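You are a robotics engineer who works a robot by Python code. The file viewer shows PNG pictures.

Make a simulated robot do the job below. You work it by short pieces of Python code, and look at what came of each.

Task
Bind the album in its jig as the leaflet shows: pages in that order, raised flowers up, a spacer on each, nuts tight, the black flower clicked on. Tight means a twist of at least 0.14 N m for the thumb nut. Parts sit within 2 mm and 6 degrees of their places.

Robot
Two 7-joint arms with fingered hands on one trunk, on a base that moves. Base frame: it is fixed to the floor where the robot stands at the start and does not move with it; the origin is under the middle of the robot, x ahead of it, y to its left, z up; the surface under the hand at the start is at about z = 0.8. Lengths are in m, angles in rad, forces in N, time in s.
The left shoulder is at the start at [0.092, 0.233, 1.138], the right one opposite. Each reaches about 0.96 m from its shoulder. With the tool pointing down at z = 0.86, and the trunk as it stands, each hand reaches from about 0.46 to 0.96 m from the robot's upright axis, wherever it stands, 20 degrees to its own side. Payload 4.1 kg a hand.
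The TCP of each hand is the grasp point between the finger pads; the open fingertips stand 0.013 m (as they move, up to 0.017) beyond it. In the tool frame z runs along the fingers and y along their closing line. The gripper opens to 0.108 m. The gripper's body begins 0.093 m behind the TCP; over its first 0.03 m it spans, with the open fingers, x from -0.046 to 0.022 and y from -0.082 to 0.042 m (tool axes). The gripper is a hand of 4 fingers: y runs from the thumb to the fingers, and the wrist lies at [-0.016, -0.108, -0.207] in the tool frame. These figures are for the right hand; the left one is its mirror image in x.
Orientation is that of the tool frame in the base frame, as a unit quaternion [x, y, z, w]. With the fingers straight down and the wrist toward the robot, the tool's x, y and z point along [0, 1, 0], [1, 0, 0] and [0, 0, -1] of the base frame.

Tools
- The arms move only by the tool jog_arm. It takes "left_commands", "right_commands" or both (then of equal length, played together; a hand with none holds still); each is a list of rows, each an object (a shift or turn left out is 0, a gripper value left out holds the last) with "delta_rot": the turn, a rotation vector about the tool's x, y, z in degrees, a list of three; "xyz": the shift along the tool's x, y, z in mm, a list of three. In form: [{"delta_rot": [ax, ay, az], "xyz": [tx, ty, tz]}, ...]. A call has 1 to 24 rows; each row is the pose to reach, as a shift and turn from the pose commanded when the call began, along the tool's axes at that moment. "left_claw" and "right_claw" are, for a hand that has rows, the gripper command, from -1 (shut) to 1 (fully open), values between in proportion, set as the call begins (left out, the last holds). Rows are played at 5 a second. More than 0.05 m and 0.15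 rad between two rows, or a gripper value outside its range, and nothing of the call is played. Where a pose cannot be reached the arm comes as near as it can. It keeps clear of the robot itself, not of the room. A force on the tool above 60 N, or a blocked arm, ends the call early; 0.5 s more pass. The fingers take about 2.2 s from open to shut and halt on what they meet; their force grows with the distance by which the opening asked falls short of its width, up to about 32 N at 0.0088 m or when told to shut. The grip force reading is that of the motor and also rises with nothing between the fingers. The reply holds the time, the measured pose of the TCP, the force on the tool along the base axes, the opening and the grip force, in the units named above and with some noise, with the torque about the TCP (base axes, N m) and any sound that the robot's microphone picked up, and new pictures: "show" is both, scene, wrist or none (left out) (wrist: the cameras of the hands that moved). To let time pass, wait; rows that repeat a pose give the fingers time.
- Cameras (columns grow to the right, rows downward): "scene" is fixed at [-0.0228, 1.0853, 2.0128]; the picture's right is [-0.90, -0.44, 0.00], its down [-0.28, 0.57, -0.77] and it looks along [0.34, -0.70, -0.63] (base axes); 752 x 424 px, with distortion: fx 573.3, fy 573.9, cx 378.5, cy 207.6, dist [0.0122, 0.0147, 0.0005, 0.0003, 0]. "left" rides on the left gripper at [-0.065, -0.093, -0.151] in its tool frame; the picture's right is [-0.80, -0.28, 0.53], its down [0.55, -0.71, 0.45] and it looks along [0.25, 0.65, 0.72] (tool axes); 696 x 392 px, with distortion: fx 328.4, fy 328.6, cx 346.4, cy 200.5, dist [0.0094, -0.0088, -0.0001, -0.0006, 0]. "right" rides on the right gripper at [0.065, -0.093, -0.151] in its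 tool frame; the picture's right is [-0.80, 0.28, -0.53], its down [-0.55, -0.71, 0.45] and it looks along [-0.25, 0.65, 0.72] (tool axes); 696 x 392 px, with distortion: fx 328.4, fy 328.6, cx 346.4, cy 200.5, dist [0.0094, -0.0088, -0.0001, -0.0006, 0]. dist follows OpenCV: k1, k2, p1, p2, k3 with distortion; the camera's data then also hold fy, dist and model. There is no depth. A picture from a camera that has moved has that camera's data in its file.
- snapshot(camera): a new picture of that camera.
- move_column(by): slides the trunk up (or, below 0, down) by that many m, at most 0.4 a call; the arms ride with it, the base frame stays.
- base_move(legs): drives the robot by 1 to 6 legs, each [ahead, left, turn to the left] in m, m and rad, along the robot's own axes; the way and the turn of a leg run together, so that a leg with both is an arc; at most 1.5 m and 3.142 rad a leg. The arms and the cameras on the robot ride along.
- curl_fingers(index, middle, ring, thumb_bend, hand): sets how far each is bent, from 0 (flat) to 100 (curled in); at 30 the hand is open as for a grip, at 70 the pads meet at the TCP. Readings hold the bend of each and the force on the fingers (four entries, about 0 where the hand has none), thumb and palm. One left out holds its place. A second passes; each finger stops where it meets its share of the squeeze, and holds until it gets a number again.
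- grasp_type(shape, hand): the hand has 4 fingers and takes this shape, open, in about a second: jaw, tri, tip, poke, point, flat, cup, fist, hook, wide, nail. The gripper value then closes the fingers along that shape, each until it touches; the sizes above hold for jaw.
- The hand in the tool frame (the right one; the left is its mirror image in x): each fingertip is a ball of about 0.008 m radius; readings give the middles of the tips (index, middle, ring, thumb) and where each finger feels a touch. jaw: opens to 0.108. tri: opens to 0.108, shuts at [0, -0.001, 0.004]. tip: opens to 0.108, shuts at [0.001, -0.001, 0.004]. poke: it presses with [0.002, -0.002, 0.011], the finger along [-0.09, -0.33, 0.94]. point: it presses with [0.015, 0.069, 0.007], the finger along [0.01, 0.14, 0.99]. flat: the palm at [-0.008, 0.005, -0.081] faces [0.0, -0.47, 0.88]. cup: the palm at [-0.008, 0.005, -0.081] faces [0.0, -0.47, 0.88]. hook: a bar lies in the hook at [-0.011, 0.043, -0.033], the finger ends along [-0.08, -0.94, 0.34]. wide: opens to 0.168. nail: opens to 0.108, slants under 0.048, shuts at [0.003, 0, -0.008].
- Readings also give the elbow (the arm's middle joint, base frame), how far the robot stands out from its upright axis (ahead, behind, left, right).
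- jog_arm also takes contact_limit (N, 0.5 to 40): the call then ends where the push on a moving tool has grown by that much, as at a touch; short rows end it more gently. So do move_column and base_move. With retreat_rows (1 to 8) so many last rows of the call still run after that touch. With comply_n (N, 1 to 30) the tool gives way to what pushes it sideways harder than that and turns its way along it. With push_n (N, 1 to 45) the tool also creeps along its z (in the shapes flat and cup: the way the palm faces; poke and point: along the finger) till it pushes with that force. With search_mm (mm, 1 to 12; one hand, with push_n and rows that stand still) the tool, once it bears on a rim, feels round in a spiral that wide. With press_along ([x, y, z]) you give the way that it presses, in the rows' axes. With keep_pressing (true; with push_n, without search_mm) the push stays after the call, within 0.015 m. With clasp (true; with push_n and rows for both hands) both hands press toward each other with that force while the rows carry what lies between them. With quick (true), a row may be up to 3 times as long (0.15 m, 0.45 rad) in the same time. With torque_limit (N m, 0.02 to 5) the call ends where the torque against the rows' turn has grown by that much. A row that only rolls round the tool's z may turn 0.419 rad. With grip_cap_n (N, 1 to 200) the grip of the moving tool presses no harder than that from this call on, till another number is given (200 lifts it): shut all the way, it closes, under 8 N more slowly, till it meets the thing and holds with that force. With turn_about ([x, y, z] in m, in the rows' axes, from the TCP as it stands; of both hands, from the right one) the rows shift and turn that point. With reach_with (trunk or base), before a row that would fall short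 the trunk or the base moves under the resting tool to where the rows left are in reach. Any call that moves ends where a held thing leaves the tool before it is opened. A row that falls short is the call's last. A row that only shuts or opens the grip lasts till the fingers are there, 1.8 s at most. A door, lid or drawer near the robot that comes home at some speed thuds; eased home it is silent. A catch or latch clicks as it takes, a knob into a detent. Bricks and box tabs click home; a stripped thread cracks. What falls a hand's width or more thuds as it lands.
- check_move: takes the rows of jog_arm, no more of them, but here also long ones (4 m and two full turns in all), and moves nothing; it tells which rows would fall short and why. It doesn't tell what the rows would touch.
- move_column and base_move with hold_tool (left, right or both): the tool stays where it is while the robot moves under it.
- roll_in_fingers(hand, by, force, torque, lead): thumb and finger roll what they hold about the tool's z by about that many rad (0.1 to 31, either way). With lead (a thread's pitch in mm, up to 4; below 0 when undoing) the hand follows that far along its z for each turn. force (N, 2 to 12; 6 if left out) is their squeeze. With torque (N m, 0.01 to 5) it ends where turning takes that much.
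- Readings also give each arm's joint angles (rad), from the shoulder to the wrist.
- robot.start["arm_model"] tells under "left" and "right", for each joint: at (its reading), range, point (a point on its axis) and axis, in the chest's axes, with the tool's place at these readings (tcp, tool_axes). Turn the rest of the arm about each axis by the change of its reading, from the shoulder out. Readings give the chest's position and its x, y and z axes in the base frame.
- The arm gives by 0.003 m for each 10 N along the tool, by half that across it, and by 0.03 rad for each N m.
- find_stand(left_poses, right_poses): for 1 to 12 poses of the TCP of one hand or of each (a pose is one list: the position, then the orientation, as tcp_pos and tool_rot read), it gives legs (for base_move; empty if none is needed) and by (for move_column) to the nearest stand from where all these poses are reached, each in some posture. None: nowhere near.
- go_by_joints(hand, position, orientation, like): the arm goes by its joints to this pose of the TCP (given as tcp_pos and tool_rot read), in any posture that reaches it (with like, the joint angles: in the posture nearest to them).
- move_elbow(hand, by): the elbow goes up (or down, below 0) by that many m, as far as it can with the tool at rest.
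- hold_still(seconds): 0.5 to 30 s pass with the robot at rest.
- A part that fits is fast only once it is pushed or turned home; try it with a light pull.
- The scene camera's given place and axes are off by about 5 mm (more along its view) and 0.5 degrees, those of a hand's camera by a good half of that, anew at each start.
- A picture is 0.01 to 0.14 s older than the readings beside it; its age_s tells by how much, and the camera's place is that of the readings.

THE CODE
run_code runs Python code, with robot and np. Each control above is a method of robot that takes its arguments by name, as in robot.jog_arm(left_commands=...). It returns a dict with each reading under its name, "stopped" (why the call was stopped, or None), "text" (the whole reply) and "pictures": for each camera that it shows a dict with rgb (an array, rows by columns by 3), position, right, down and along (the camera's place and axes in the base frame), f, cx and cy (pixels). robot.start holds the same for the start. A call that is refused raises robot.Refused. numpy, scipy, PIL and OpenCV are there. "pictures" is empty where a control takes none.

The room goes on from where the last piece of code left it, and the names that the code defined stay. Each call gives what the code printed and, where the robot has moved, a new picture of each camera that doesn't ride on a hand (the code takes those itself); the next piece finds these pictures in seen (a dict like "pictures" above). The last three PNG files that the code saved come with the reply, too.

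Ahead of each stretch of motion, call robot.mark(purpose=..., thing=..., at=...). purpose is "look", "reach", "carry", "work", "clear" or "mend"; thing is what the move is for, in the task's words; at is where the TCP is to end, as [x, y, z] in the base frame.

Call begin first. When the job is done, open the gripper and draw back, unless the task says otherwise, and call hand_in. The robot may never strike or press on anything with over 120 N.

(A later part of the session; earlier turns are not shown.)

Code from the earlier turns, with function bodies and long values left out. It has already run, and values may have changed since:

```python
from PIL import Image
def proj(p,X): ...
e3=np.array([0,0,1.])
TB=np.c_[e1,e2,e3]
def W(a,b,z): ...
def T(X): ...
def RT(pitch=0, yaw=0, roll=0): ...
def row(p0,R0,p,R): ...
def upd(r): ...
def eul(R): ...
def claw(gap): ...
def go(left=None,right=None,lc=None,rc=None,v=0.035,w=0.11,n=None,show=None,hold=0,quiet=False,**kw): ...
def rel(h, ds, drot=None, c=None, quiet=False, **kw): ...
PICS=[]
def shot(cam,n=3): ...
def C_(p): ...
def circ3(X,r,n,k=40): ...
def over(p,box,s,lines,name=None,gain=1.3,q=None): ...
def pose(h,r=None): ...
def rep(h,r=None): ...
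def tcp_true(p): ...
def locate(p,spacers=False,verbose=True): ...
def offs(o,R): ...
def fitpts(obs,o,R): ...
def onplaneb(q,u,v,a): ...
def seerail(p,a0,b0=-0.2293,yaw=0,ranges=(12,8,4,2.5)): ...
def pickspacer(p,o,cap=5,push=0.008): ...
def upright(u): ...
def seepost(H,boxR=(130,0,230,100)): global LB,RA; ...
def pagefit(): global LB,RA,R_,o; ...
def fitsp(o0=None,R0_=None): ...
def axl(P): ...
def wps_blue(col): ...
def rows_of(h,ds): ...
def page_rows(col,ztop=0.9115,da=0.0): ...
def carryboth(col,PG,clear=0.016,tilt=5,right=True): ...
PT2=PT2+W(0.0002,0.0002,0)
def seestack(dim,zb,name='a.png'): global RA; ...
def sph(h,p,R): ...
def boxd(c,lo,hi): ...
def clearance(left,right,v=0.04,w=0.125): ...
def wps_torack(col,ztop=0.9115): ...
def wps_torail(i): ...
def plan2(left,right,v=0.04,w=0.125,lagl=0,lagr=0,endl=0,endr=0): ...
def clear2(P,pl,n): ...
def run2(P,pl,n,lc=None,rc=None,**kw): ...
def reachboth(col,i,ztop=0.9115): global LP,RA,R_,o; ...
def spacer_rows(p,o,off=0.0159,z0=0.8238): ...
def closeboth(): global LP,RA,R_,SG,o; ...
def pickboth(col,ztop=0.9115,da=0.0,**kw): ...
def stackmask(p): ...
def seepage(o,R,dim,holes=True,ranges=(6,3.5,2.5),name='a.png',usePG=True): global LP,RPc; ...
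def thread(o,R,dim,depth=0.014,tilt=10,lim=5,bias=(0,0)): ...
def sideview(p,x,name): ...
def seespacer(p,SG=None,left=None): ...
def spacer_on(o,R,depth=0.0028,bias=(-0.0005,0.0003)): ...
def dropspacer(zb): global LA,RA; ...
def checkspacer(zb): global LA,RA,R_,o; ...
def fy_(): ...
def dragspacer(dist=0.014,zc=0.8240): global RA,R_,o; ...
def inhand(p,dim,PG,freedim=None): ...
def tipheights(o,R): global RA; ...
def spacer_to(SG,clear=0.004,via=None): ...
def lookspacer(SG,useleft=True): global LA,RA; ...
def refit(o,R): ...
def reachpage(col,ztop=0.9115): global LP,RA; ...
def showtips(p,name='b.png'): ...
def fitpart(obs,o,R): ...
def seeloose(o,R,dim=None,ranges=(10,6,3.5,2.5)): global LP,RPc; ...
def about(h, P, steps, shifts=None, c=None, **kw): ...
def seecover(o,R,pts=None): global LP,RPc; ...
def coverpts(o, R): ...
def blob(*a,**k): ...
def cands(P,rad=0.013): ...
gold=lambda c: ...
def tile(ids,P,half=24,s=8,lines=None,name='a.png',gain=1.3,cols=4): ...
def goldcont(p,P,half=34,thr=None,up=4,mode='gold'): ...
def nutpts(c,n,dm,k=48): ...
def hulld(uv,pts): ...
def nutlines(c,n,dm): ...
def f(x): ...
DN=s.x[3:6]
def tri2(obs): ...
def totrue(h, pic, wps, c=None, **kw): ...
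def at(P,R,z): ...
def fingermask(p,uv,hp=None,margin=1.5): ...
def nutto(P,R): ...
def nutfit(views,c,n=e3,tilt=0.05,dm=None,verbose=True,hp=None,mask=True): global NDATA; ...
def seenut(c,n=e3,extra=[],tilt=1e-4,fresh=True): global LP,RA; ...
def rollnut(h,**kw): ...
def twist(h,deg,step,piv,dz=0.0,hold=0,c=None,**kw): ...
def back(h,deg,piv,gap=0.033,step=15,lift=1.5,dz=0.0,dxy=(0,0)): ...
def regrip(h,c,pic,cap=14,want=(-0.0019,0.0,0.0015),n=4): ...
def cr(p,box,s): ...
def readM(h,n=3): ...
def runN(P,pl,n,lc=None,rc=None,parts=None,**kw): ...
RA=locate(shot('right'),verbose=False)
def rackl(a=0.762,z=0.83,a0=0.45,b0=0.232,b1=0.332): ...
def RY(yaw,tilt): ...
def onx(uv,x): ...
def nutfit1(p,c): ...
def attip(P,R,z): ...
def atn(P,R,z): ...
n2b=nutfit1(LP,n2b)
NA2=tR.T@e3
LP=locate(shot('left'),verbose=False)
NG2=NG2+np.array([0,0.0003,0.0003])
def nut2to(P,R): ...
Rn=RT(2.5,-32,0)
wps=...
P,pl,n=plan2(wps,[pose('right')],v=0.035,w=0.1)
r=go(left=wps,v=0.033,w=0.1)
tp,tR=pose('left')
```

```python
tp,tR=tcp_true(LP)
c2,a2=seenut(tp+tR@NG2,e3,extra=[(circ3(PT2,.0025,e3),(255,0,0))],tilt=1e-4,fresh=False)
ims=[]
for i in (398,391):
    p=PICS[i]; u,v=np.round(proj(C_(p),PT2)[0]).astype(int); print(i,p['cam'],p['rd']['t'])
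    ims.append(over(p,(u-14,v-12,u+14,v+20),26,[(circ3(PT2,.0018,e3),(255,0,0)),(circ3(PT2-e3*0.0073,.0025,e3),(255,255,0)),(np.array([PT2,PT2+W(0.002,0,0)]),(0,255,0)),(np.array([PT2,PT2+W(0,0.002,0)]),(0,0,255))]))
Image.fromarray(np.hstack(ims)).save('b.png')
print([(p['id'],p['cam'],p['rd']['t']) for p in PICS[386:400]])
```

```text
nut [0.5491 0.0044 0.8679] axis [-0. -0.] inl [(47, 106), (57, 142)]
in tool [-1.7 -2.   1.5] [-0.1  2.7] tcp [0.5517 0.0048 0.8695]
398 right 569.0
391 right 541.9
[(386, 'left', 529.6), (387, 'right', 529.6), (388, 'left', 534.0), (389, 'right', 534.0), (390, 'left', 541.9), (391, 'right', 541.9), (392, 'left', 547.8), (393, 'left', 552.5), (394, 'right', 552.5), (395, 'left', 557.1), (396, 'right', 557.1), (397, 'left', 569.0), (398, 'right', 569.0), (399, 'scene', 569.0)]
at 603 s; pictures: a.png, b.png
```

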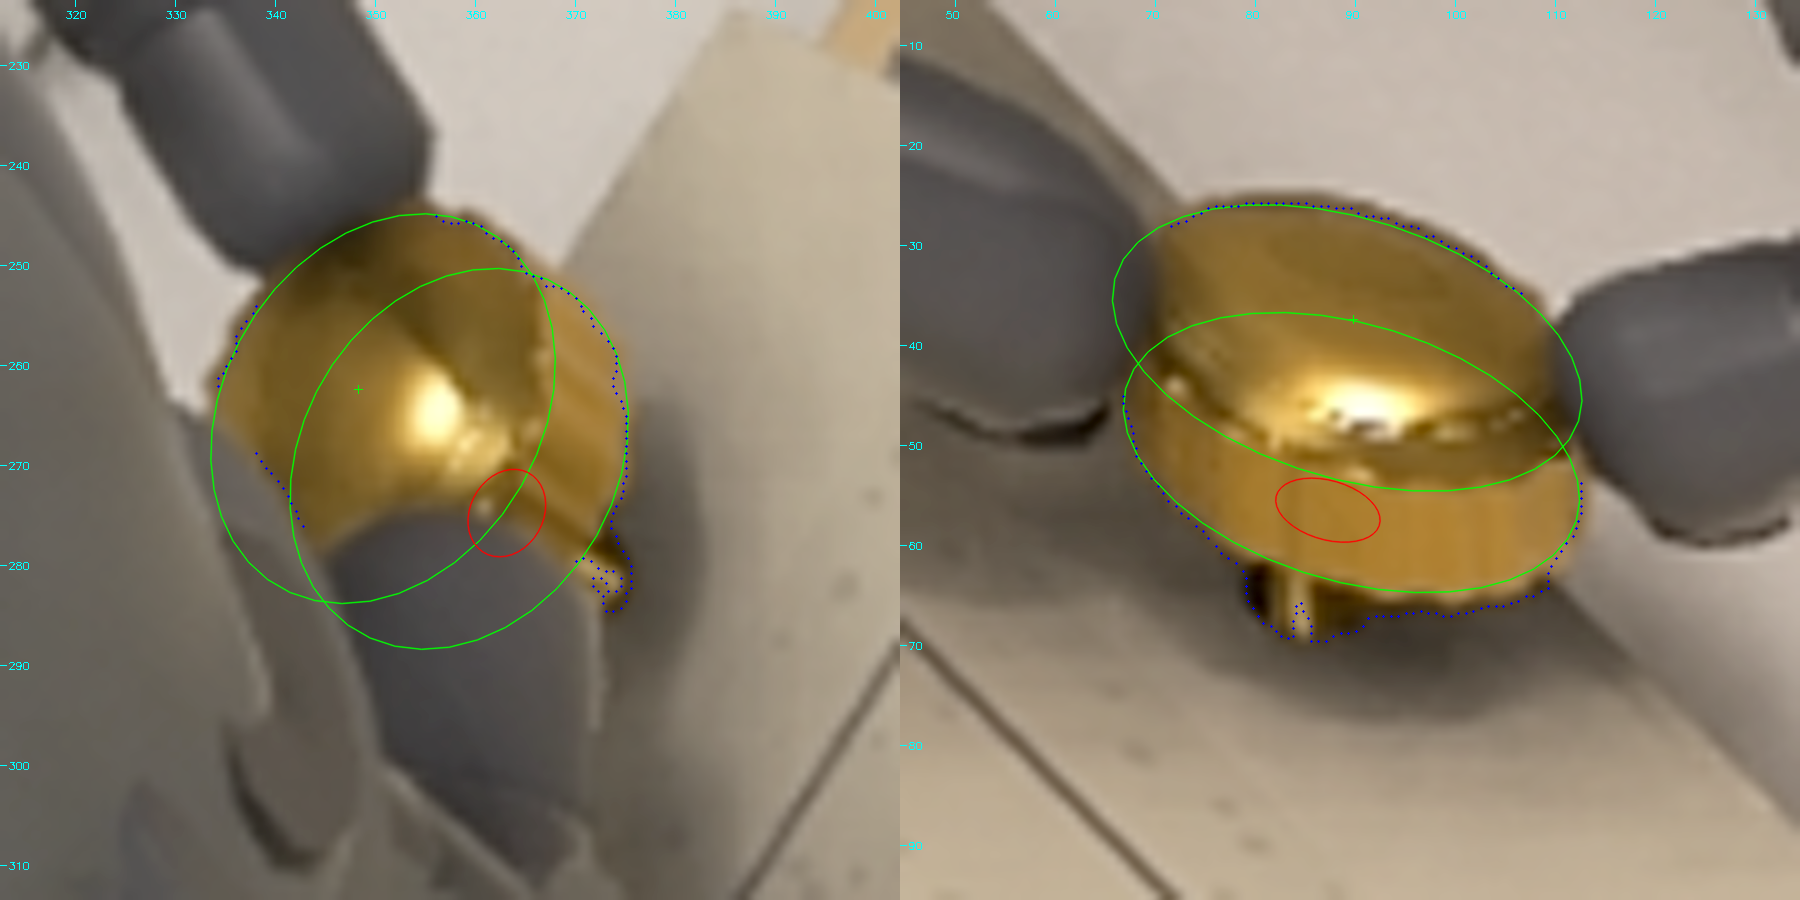

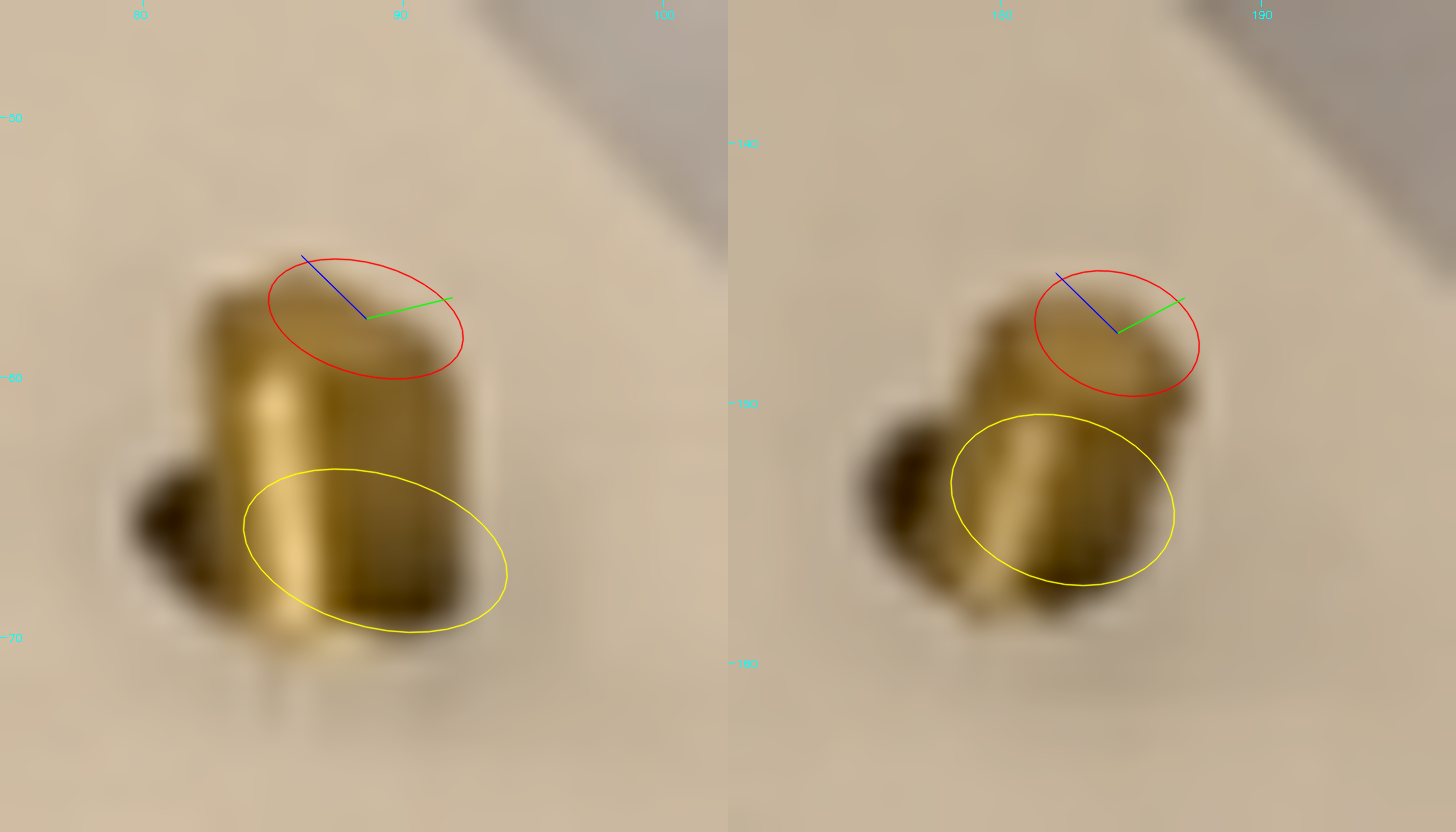

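```python
TIP2=W(0.5472,0.0054,0.8626)
d=T(TIP2-c2); print(d)
r=rel('left',[(d[0]*0.7,d[1]*0.7,-0.0012),(d[0],d[1],-0.0028),(d[0],d[1],-0.004),(d[0],d[1],-0.004)],contact_limit=1.5)
tp,tR=pose('left')
c2,a2=seenut(c2+TB@np.array([d[0],d[1],-0.004]),e3,extra=[(circ3(TIP2,.0025,e3),(255,0,0))],tilt=1e-4)
```

```text
[-0.00191873  0.00103491 -0.00532647]
left t 603.9 T [0.5496 0.007  0.8658] pyr [  2.65 -31.93  -0.13] F [-0.1 -0.2  0.4] M [-0.03  0.02  0.  ] gap 0.018 ff [3.9, 0.1, 0.0, 0.0, 4.0, 0.0] stop None
  extra {'left_touch': [[-0.002, 0.01, -0.0072], None, None, [-0.001, -0.0111, -0.0087]]}
nut [0.5468 0.0061 0.8648] axis [-0. -0.] inl [(59, 84), (57, 141)]
in tool [-2.1 -2.5  0.8] [-0.1  2.6] tcp [0.55   0.0065 0.8657]
at 604 s; pictures: scene, a.png
```

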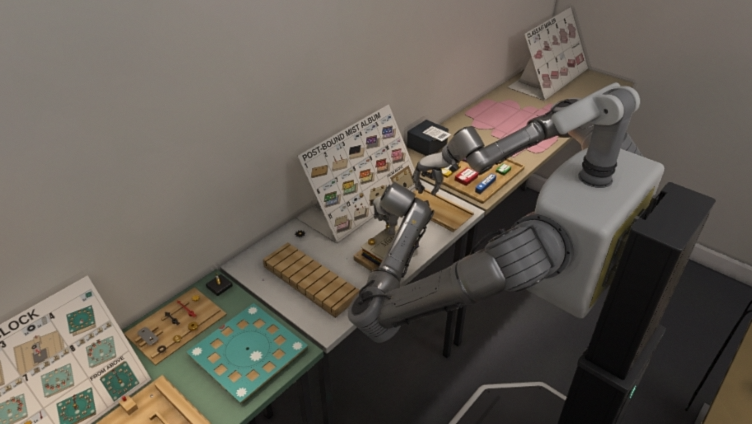

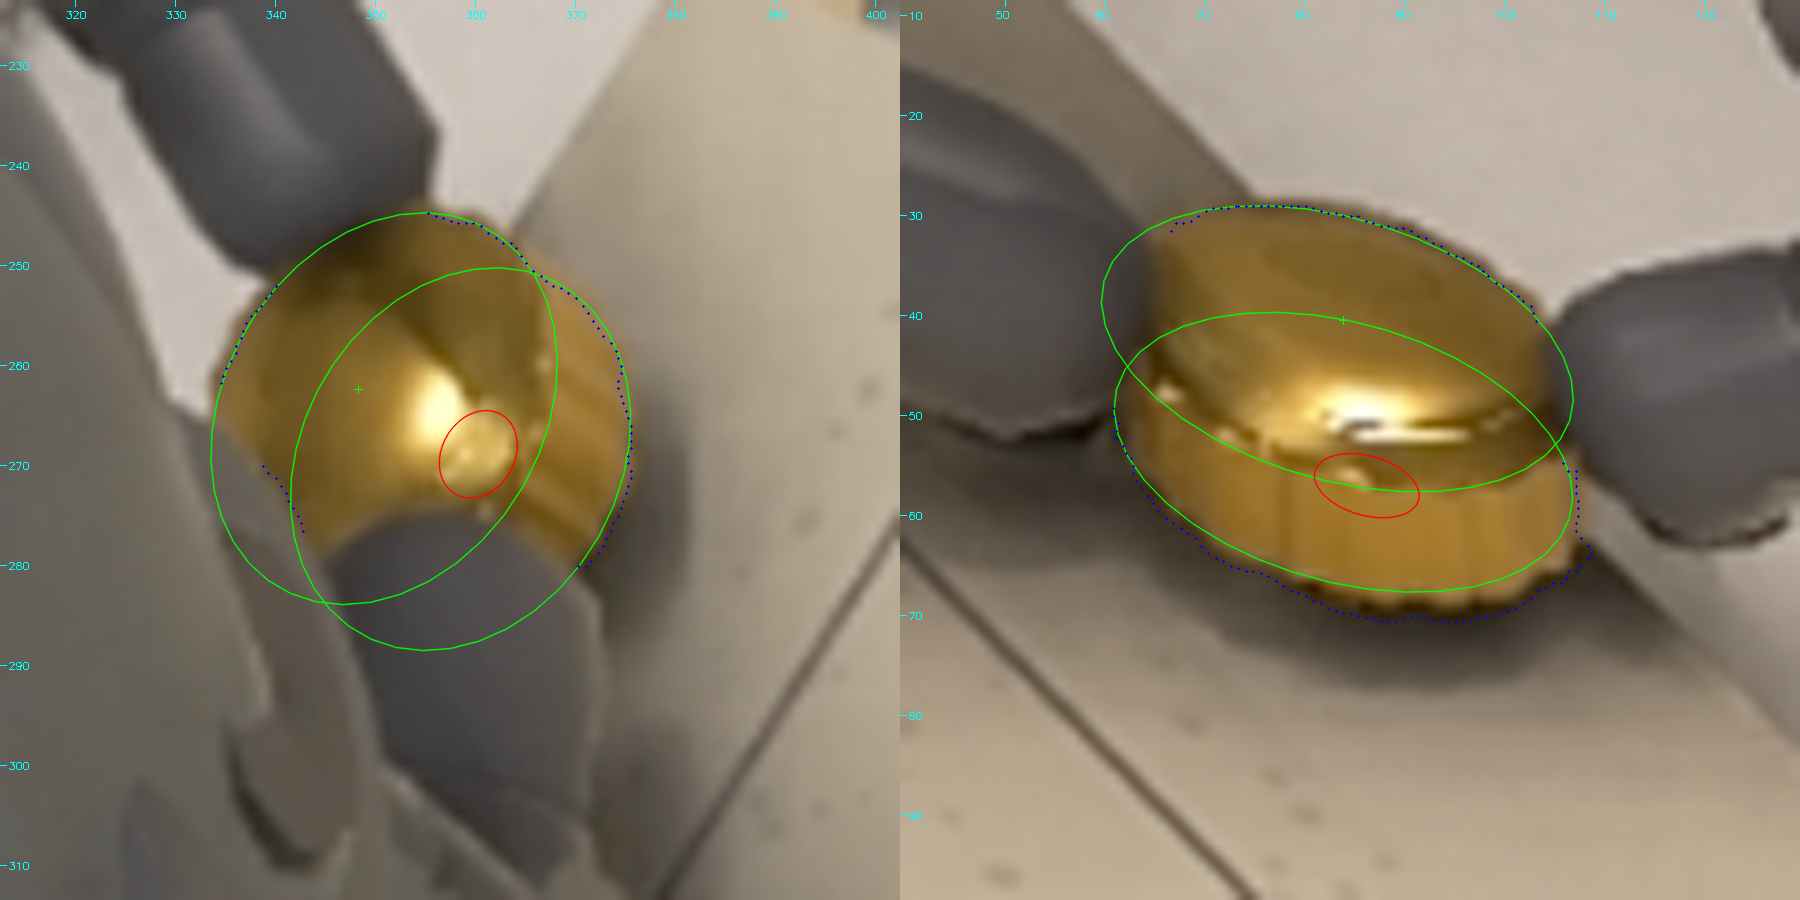

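```python
r=rel('left',[(0.0003,-0.0005,-0.001*z) for z in (1,2,3,4,5,6,7)],contact_limit=1.5)
r=rel('left',[(0,0,0)]*4,push_n=2)
print(r['left_fingertips'])
tp,tR=pose('left')
c2,a2=seenut(tp+tR@NG2,e3,extra=[(circ3(TIP2,.0025,e3),(255,0,0))],tilt=1e-4)
```

```text
left t 606.1 T [0.5489 0.0059 0.8582] pyr [  2.57 -31.97  -0.14] F [ 0.2 -0.4  0.5] M [-0.02  0.   -0.01] gap 0.0179 ff [4.6, 0.0, 0.0, 0.0, 4.6, 0.1] stop stopped in row 7 (left hand): the force on the tool changed by as much as was asked; the commanded pose now lies on the row's line, as far along as the tool got
  extra {'left_touch': [[-0.0024, 0.0098, -0.0081], None, None, [-0.0012, -0.0114, -0.0087]], 'stopped in row 7 (left hand)': "the force on the tool changed by as much as was asked; the commanded pose now lies on the row's line, as far along as the tool got"}
left t 607.1 T [0.5486 0.0056 0.8577] pyr [  2.57 -31.96  -0.15] F [0.3 0.6 1.7] M [0.04 0.   0.  ] gap 0.0179 ff [4.5, 0.1, 0.0, 0.0, 4.6, 0.1] stop None
  extra {'left_touch': [[-0.0018, 0.0096, -0.0084], None, None, [-0.0014, -0.0109, -0.0081]]}
[[-0.0033, 0.016, -0.0083], [0.0098, -0.0029, -0.0603], [0.027, -0.0057, -0.0701], [-0.0006, -0.0183, -0.0093]]
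nut [0.5465 0.0054 0.8583] axis [-0. -0.] inl [(62, 79), (41, 133)]
in tool [-1.7 -1.9  0.6] [-0.1  2.6] tcp [0.549  0.0058 0.8589]
at 607 s; pictures: scene, a.png
```

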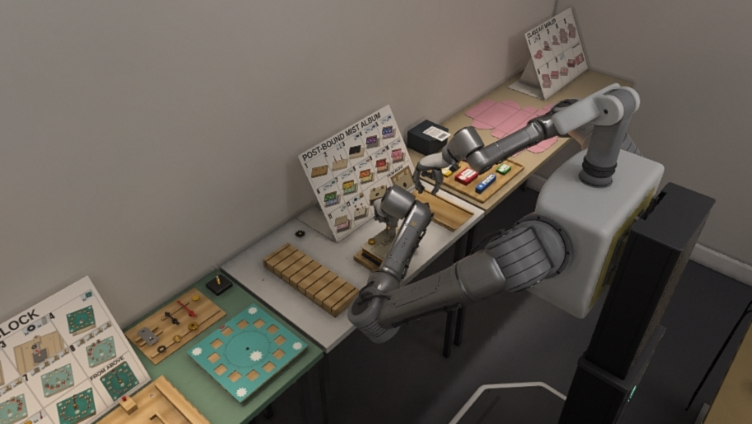

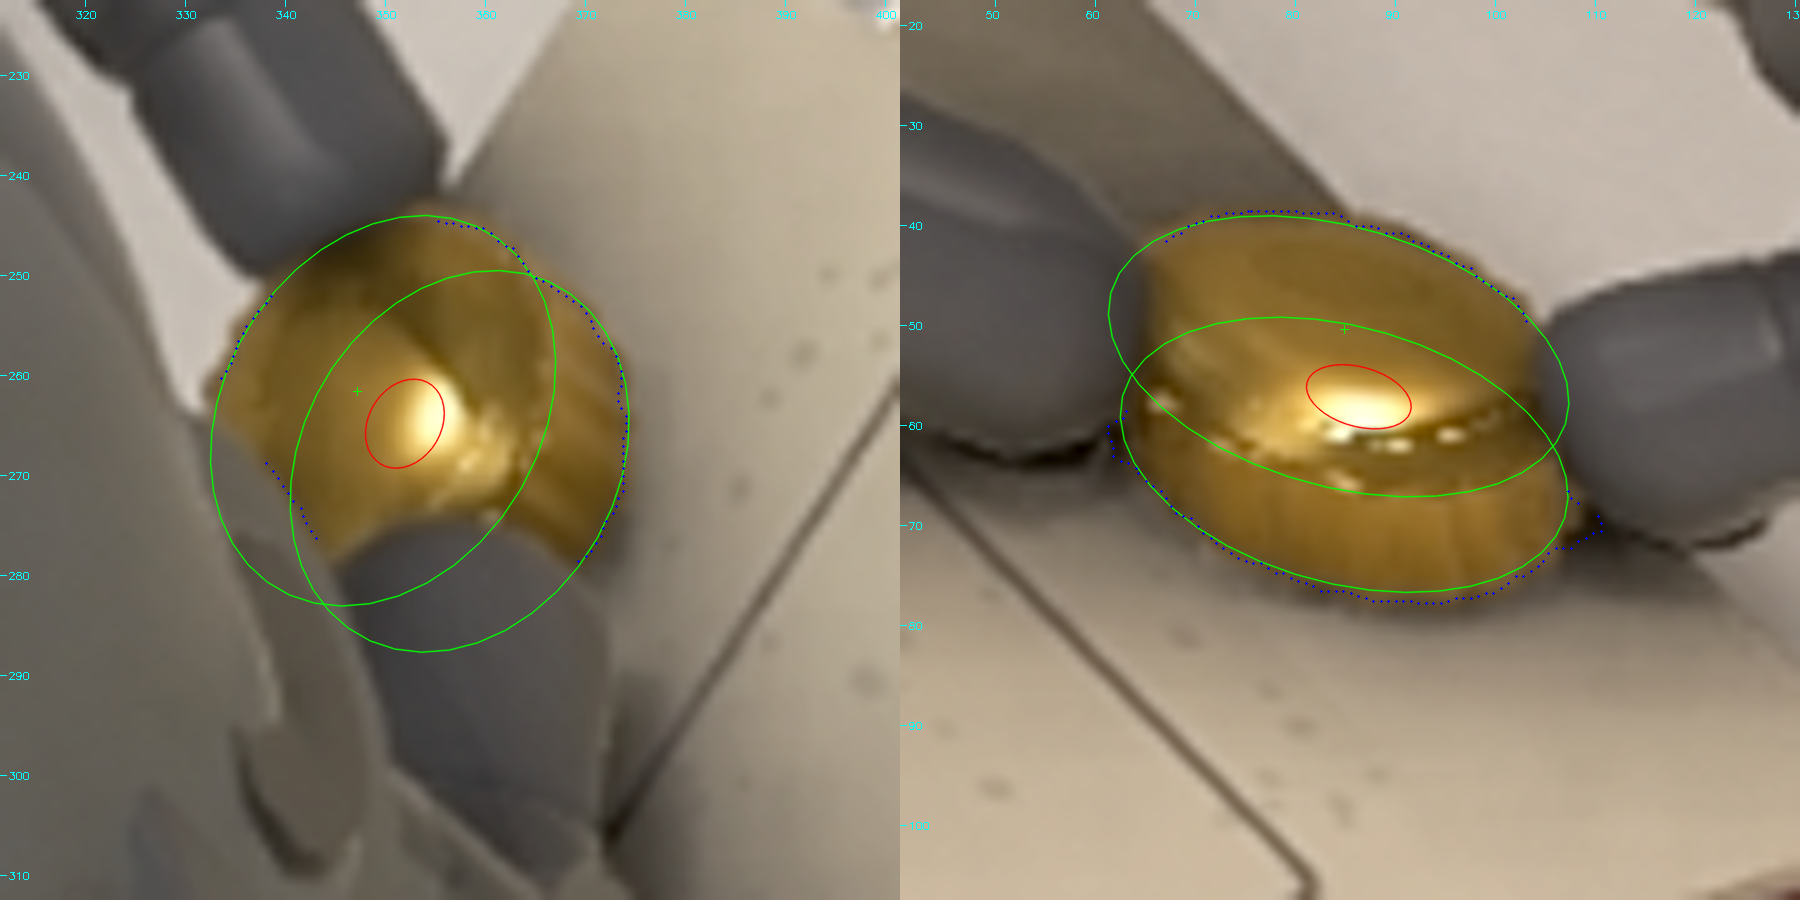

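```python
robot.mark(purpose='work',thing='thumb nut on the right post',at=[float(v) for v in W(0.548,0.0055,0.857)])
p,R=pose('left'); tp,tR=tcp_true(LP)
Pv=p+R@np.array([-0.0018,-0.0015,0.0])
r=about('left',Pv,[(0,0,-8.4*(i+1)) for i in range(21)],push_n=1.5,torque_limit=0.12)
print(r['left_fingertips'])
LP=locate(shot('left'),verbose=False); RA=locate(shot('right'),verbose=False)
print(T(tcp_true(LP)[0]).round(4))
Image.fromarray(np.vstack([LP['rgb'],RA['rgb']]).astype(np.uint8)).resize((1392,1568),Image.BICUBIC).save('b.png')
```

```text
left t 612.0 T [0.5456 0.0044 0.8574] pyr [  2.65 151.48  -0.29] F [0.8 0.6 1. ] M [ 0.02 -0.05 -0.02] gap 0.0172 ff [4.0, 0.1, 0.0, 0.1, 4.7, 0.1] stop None
  extra {'left_touch': [[-0.0025, 0.0105, -0.0082], None, None, [-0.001, -0.0109, -0.0091]]}
[[-0.0017, 0.0148, -0.0076], [0.0098, -0.0029, -0.0603], [0.027, -0.0057, -0.0701], [-0.001, -0.0175, -0.0089]]
[0.5437 0.0042 0.8577]
at 612 s; pictures: scene, b.png
```

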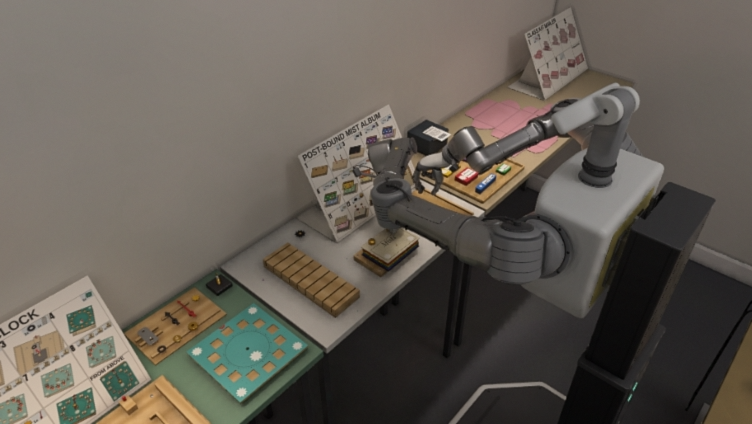

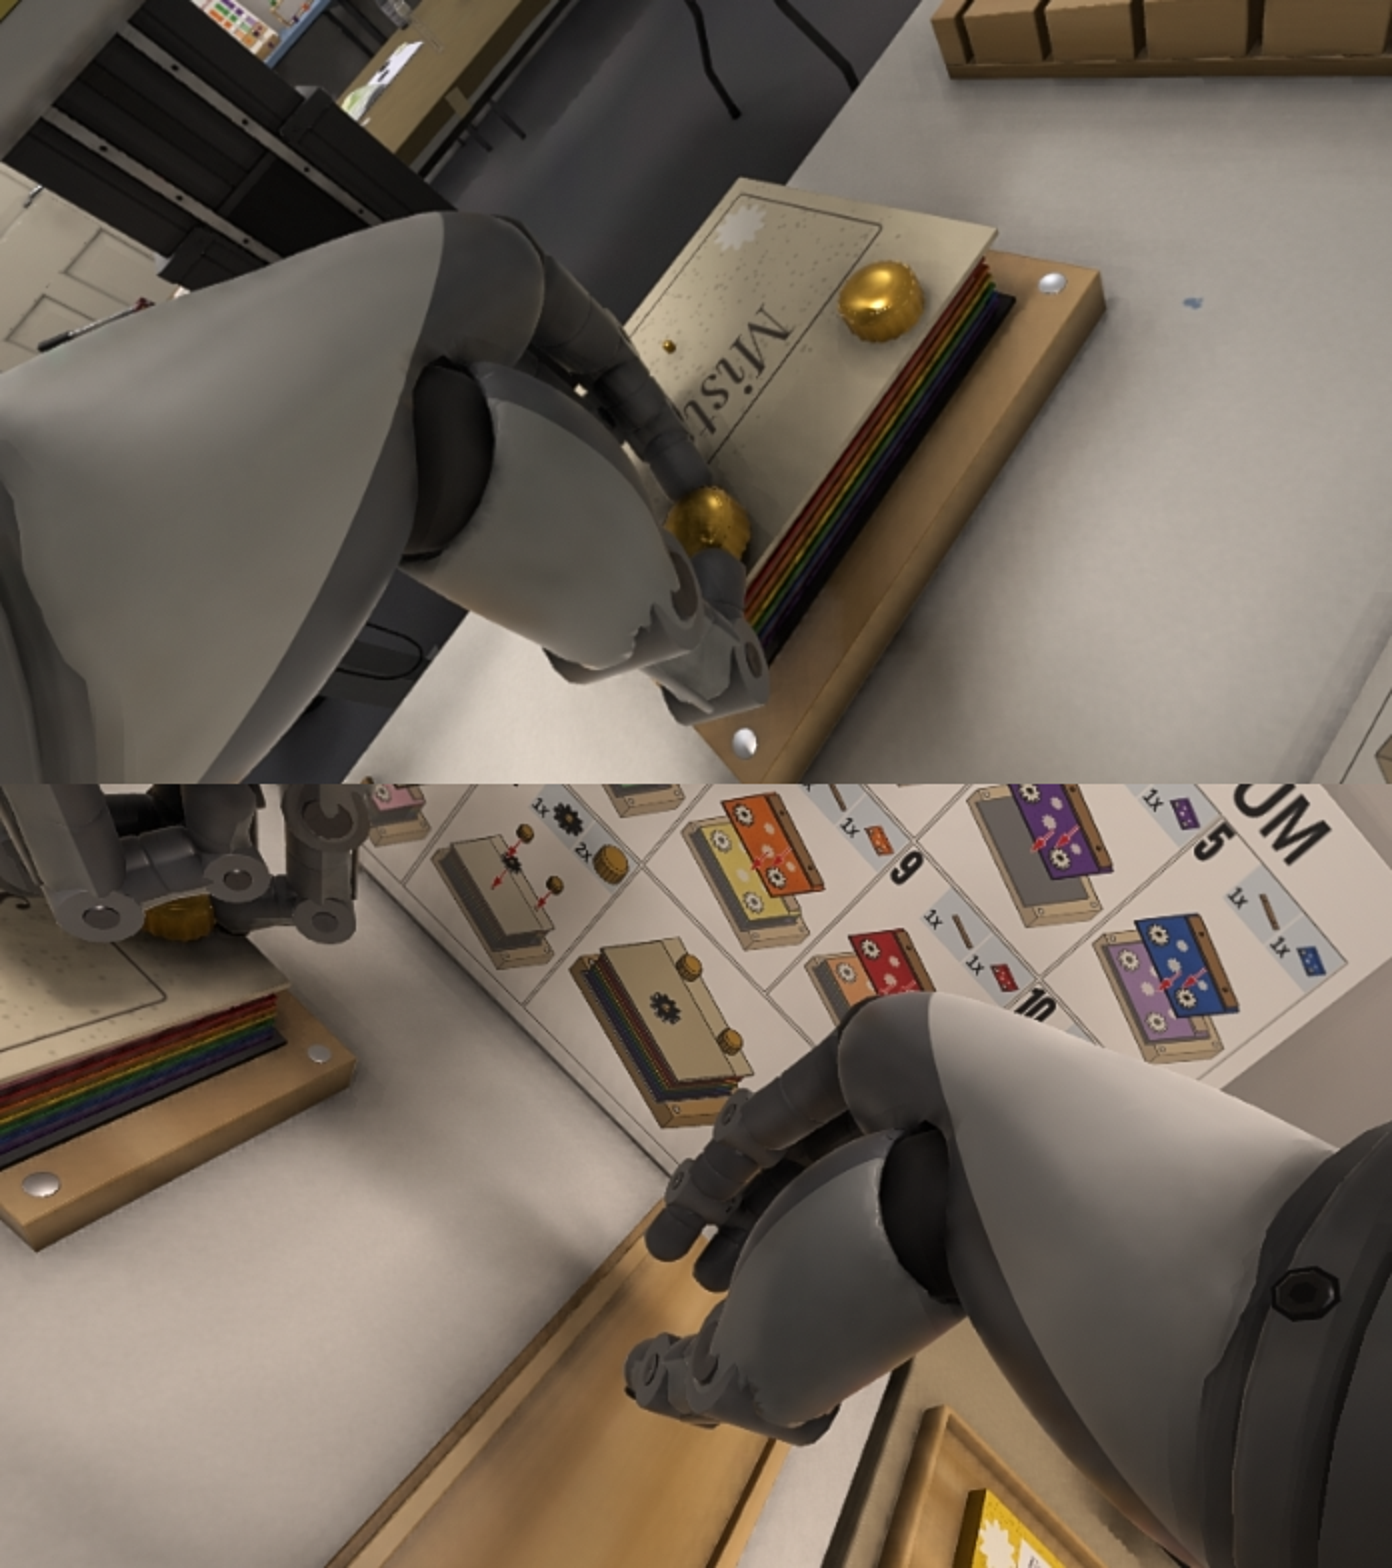

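```python
for yaw in (-30,-10,0,10):
    cl,rl=sph('left',W(0.548,0.0055,0.857),RT(0,yaw,0)); cr_,rr=sph('right',*pose('right'))
    print(yaw,round(1000*(np.linalg.norm(cl[:,None]-cr_[None],axis=2)-rl[:,None]-rr[None]).min()))
def unwrap(v,prev):
    a=np.linalg.norm(v)
    if a<1e-6: return v
    c=[v,v*(1-360/a)]; return min(c,key=lambda x:np.linalg.norm(x-prev))
def back2(h,yaw1,cen,z1,piv=(-0.0019,0.0),gap=0.031,step=15,lift=0.001):
    # cen: nut axis in the reading frame; ends upright at yaw1 with the TCP at height z1
    p,R=pose(h); y0=eul(R)[1]; y0=y0-360 if y0>60 else y0
    n=int(np.ceil((yaw1-y0)/step)); rows=[{'xyz':[0,0,0]}]; prev=np.zeros(3)
    pv=np.array([piv[0],piv[1],0.0]); c0=p+R@pv
    for i in range(n+1):
        s=i/n; Ri=RT(0,y0+(yaw1-y0)*s,0); c=c0+(cen-c0)*s; c[2]=z1 if i==n else max(z1,p[2])+lift*(0.5 if i==0 else 1)
        x=row(p,R,c-Ri@pv,Ri); prev=unwrap(np.array(x['delta_rot']),prev); x['delta_rot']=[float(v) for v in prev]; rows.append(x)
    r=upd(robot.jog_arm(**{h+'_commands':rows,h+'_claw':claw(gap)})); rep(h); return r
r=back2('left',-5,W(0.5468,0.0055,0),0.8572)
c2,a2=seenut(c2)
```

```text
-30 80
-10 44
0 29
10 18
left t 616.6 T [0.5455 0.0074 0.8566] pyr [ 0.22 -4.94 -0.16] F [-0.3  1.3  1. ] M [0.01 0.01 0.01] gap 0.0313 ff [0.0, 0.0, 0.0, 0.0, 0.2, 0.0] stop None
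nut [0.5476 0.0051 0.8587] axis [-0. -0.] inl [(94, 107), (98, 158)]
in tool [-2.4  1.8 -1.8] [-0.   0.2] tcp [0.546  0.0077 0.8569]
at 619 s; pictures: scene, a.png
```

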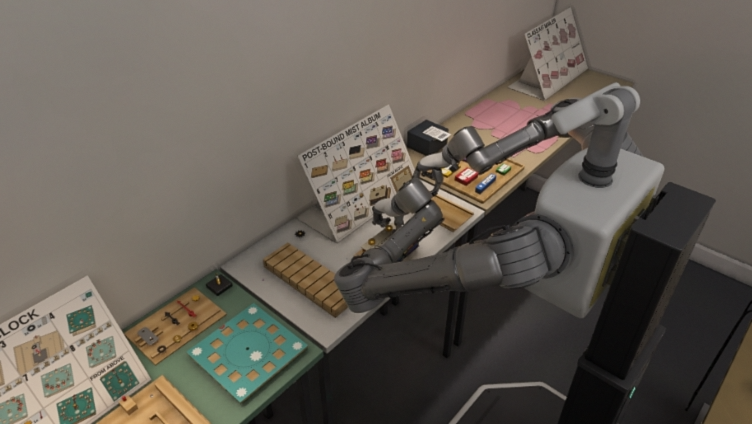

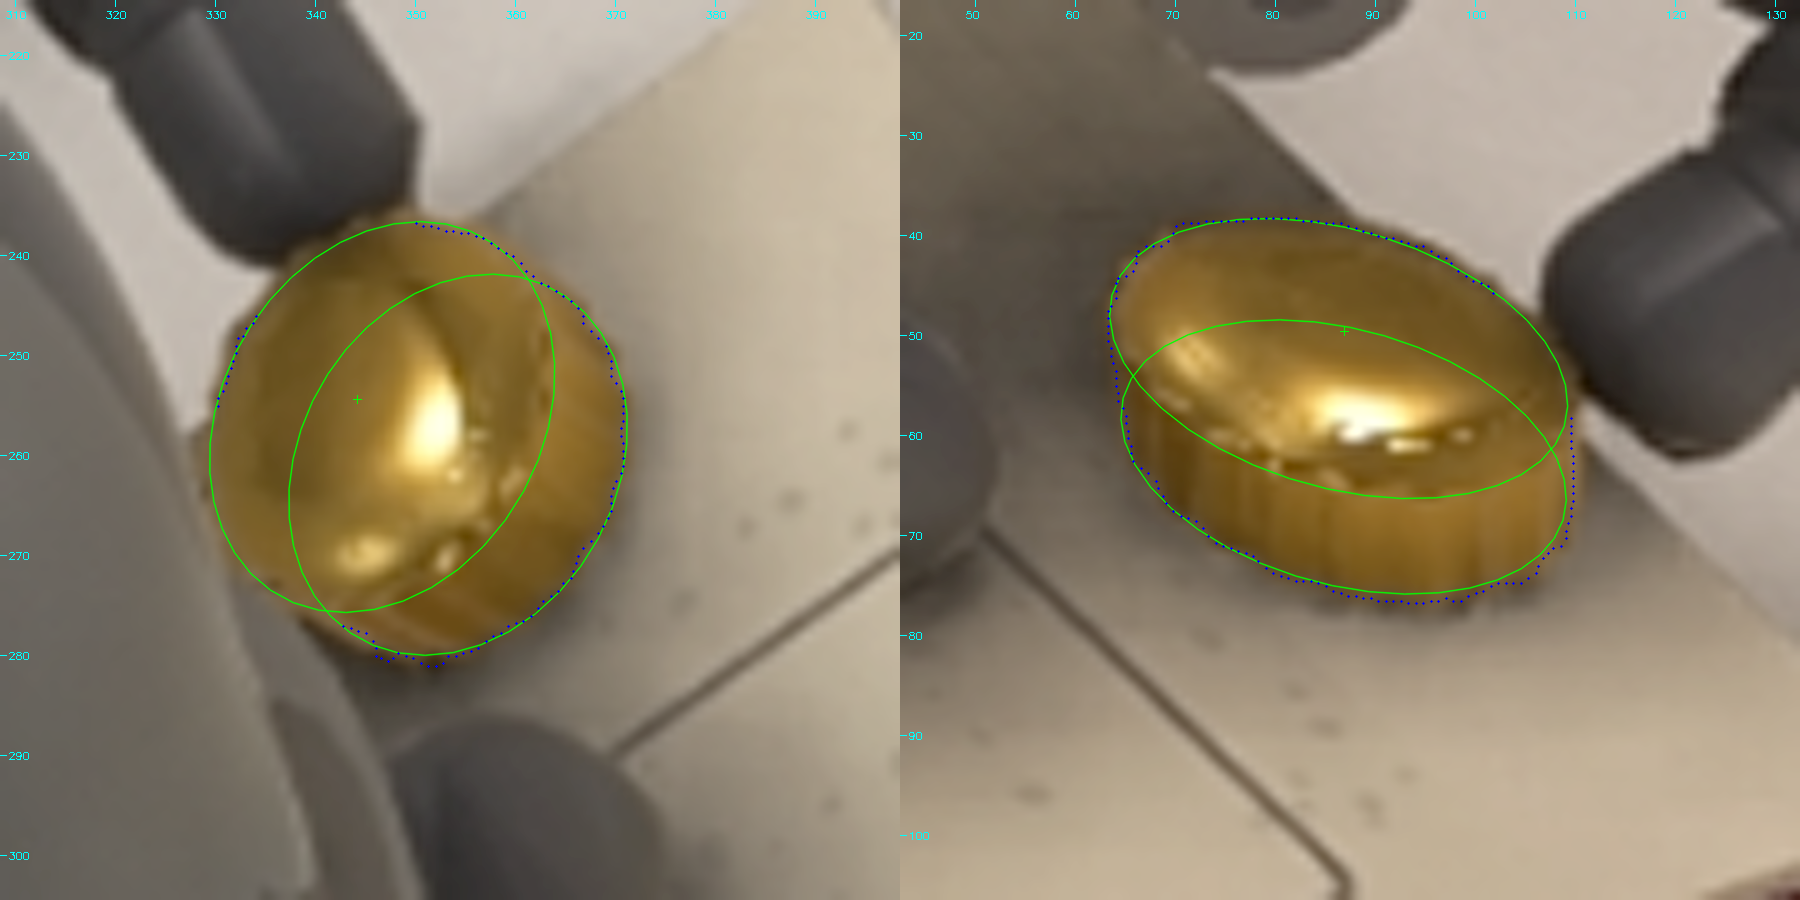

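```python
r=regrip('left',c2,LP,cap=6,want=(-0.0017,0.0,-0.0010),n=5)
if abs(r['left_finger_gap']-0.0175)<0.003 and np.linalg.norm(r['left_contact_force'])<5:
    r=twist('left',205,9,(-0.0017,0.0),torque_limit=0.12,push_n=2)
    print(r['left_fingertips'])
LP=locate(shot('left'),verbose=False); RA=locate(shot('right'),verbose=False)
print(T(tcp_true(LP)[0]).round(4))
Image.fromarray(np.hstack([cr(LP,(280,180,460,360),5),cr(RA,(0,0,180,180),5)])).save('a.png')
```

```text
left t 624.1 T [0.5477 0.0071 0.8562] pyr [ 0.3  -4.97 -0.13] F [0.4 0.7 0.5] M [0.   0.   0.02] gap 0.0172 ff [6.1, 0.0, 0.1, 0.1, 5.0, 0.0] stop None
  extra {'left_touch': [[-0.0027, 0.0111, -0.0077], None, None, [-0.0013, -0.0108, -0.0091]]}
[-0.7  1.8 -0.8] [[-0.002, 0.0161, -0.0081], [0.0089, -0.0045, -0.0563], [0.0264, -0.0071, -0.0633], [-0.0008, -0.0172, -0.0093]] [[-0.0027, 0.0111, -0.0077], None, None, [-0.0013, -0.0108, -0.0091]]
left t 629.4 T [0.5485 0.0026 0.8566] pyr [3.4000e-01 1.5034e+02 1.1000e-01] F [-0.4  1.2  1.3] M [0.01 0.01 0.03] gap 0.0172 ff [4.9, 0.0, 0.0, 0.1, 5.4, 0.0] stop None
  extra {'left_touch': [[-0.0019, 0.0104, -0.0081], None, None, [-0.0011, -0.0109, -0.0097]]}
["left joints allow a turn about the tool's z of: [0.698, -4.887]"]
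[[-0.002, 0.0152, -0.0083], [0.0089, -0.0024, -0.0628], [0.0286, -0.0044, -0.0711], [-0.0008, -0.0172, -0.0093]]
[0.5451 0.0031 0.8573]
at 631 s; pictures: scene, a.png
```

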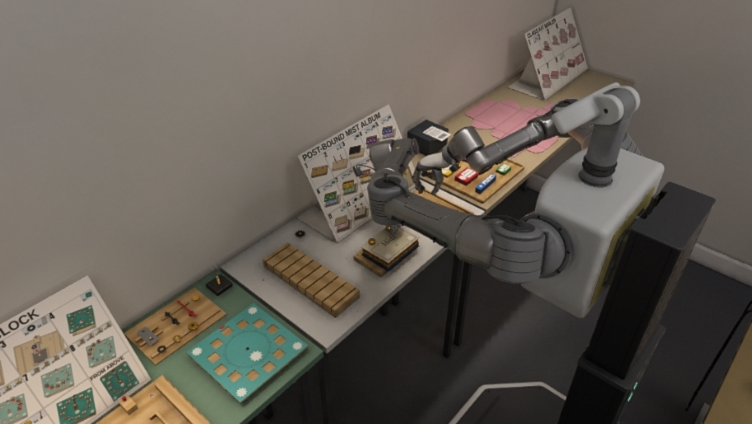

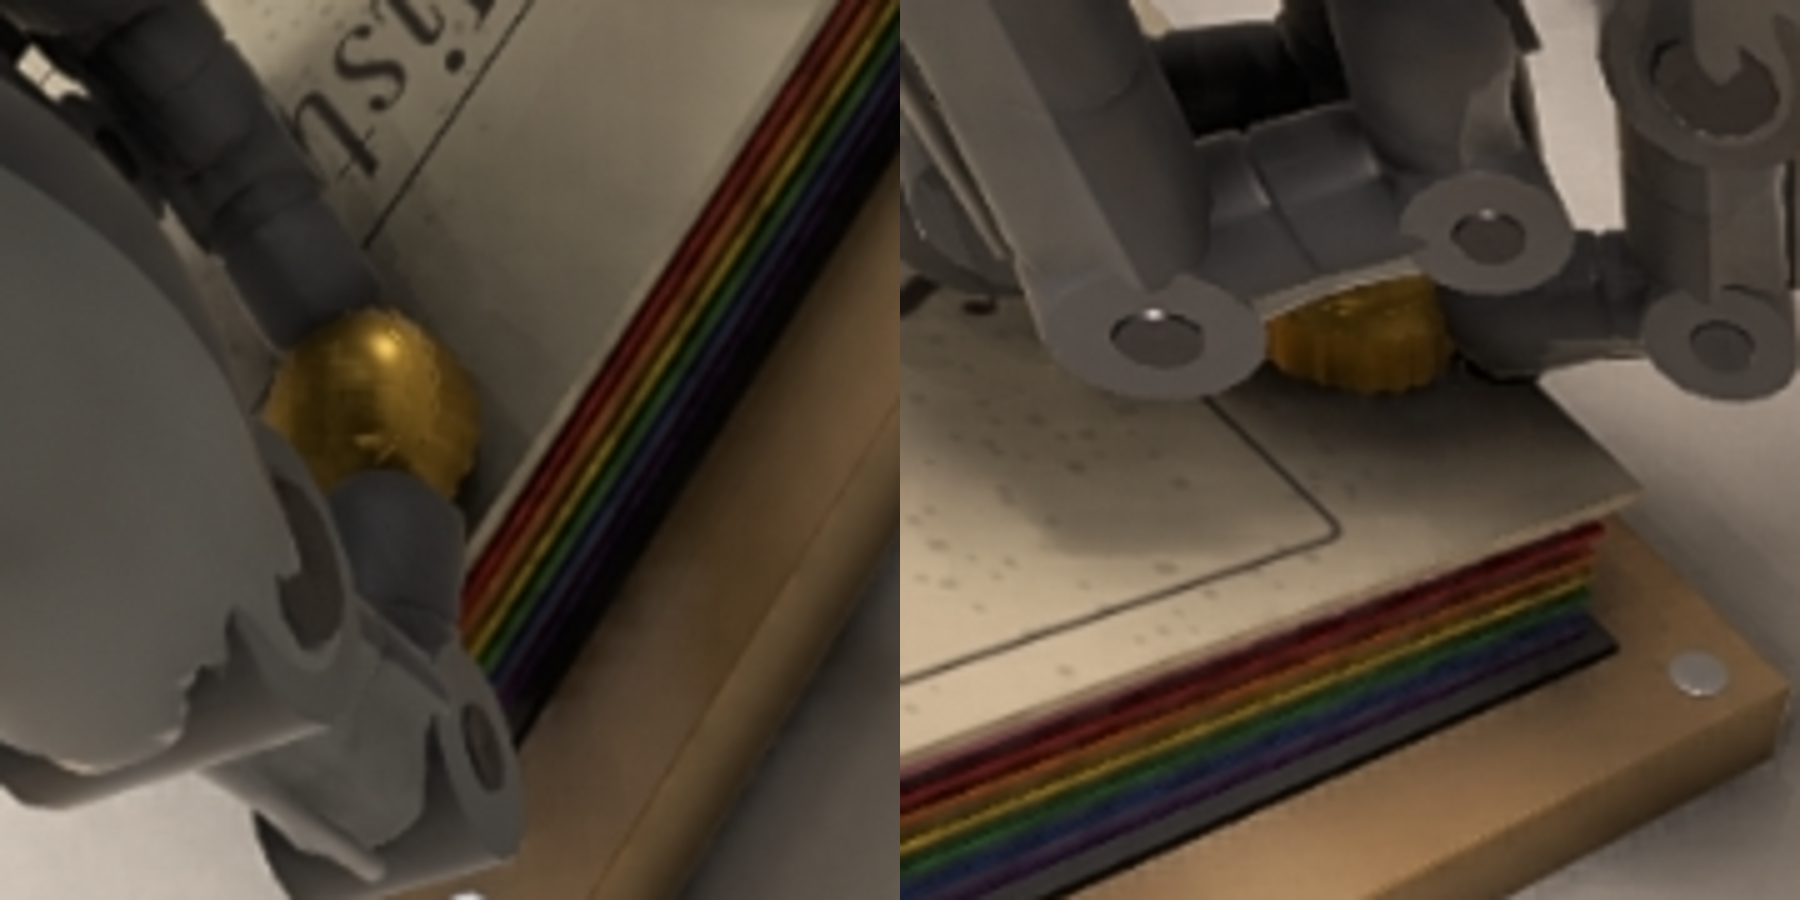

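```python
r=back2('left',-5,W(0.5482,0.0053,0),0.8572)
c2,a2=seenut(c2)
```

```text
left t 640.9 T [0.5467 0.006  0.857 ] pyr [ 0.04 -4.97 -0.08] F [-0.9  0.1  0.2] M [ 0.03 -0.02  0.02] gap 0.0318 ff [0.1, 0.1, 0.1, 0.0, 0.1, 0.0] stop None
nut [0.5477 0.0051 0.8581] axis [-0. -0.] inl [(99, 114), (113, 163)]
in tool [-2.4  1.5 -0.9] [-0.1  0.1] tcp [0.5464 0.0077 0.8572]
at 641 s; pictures: scene, a.png
```

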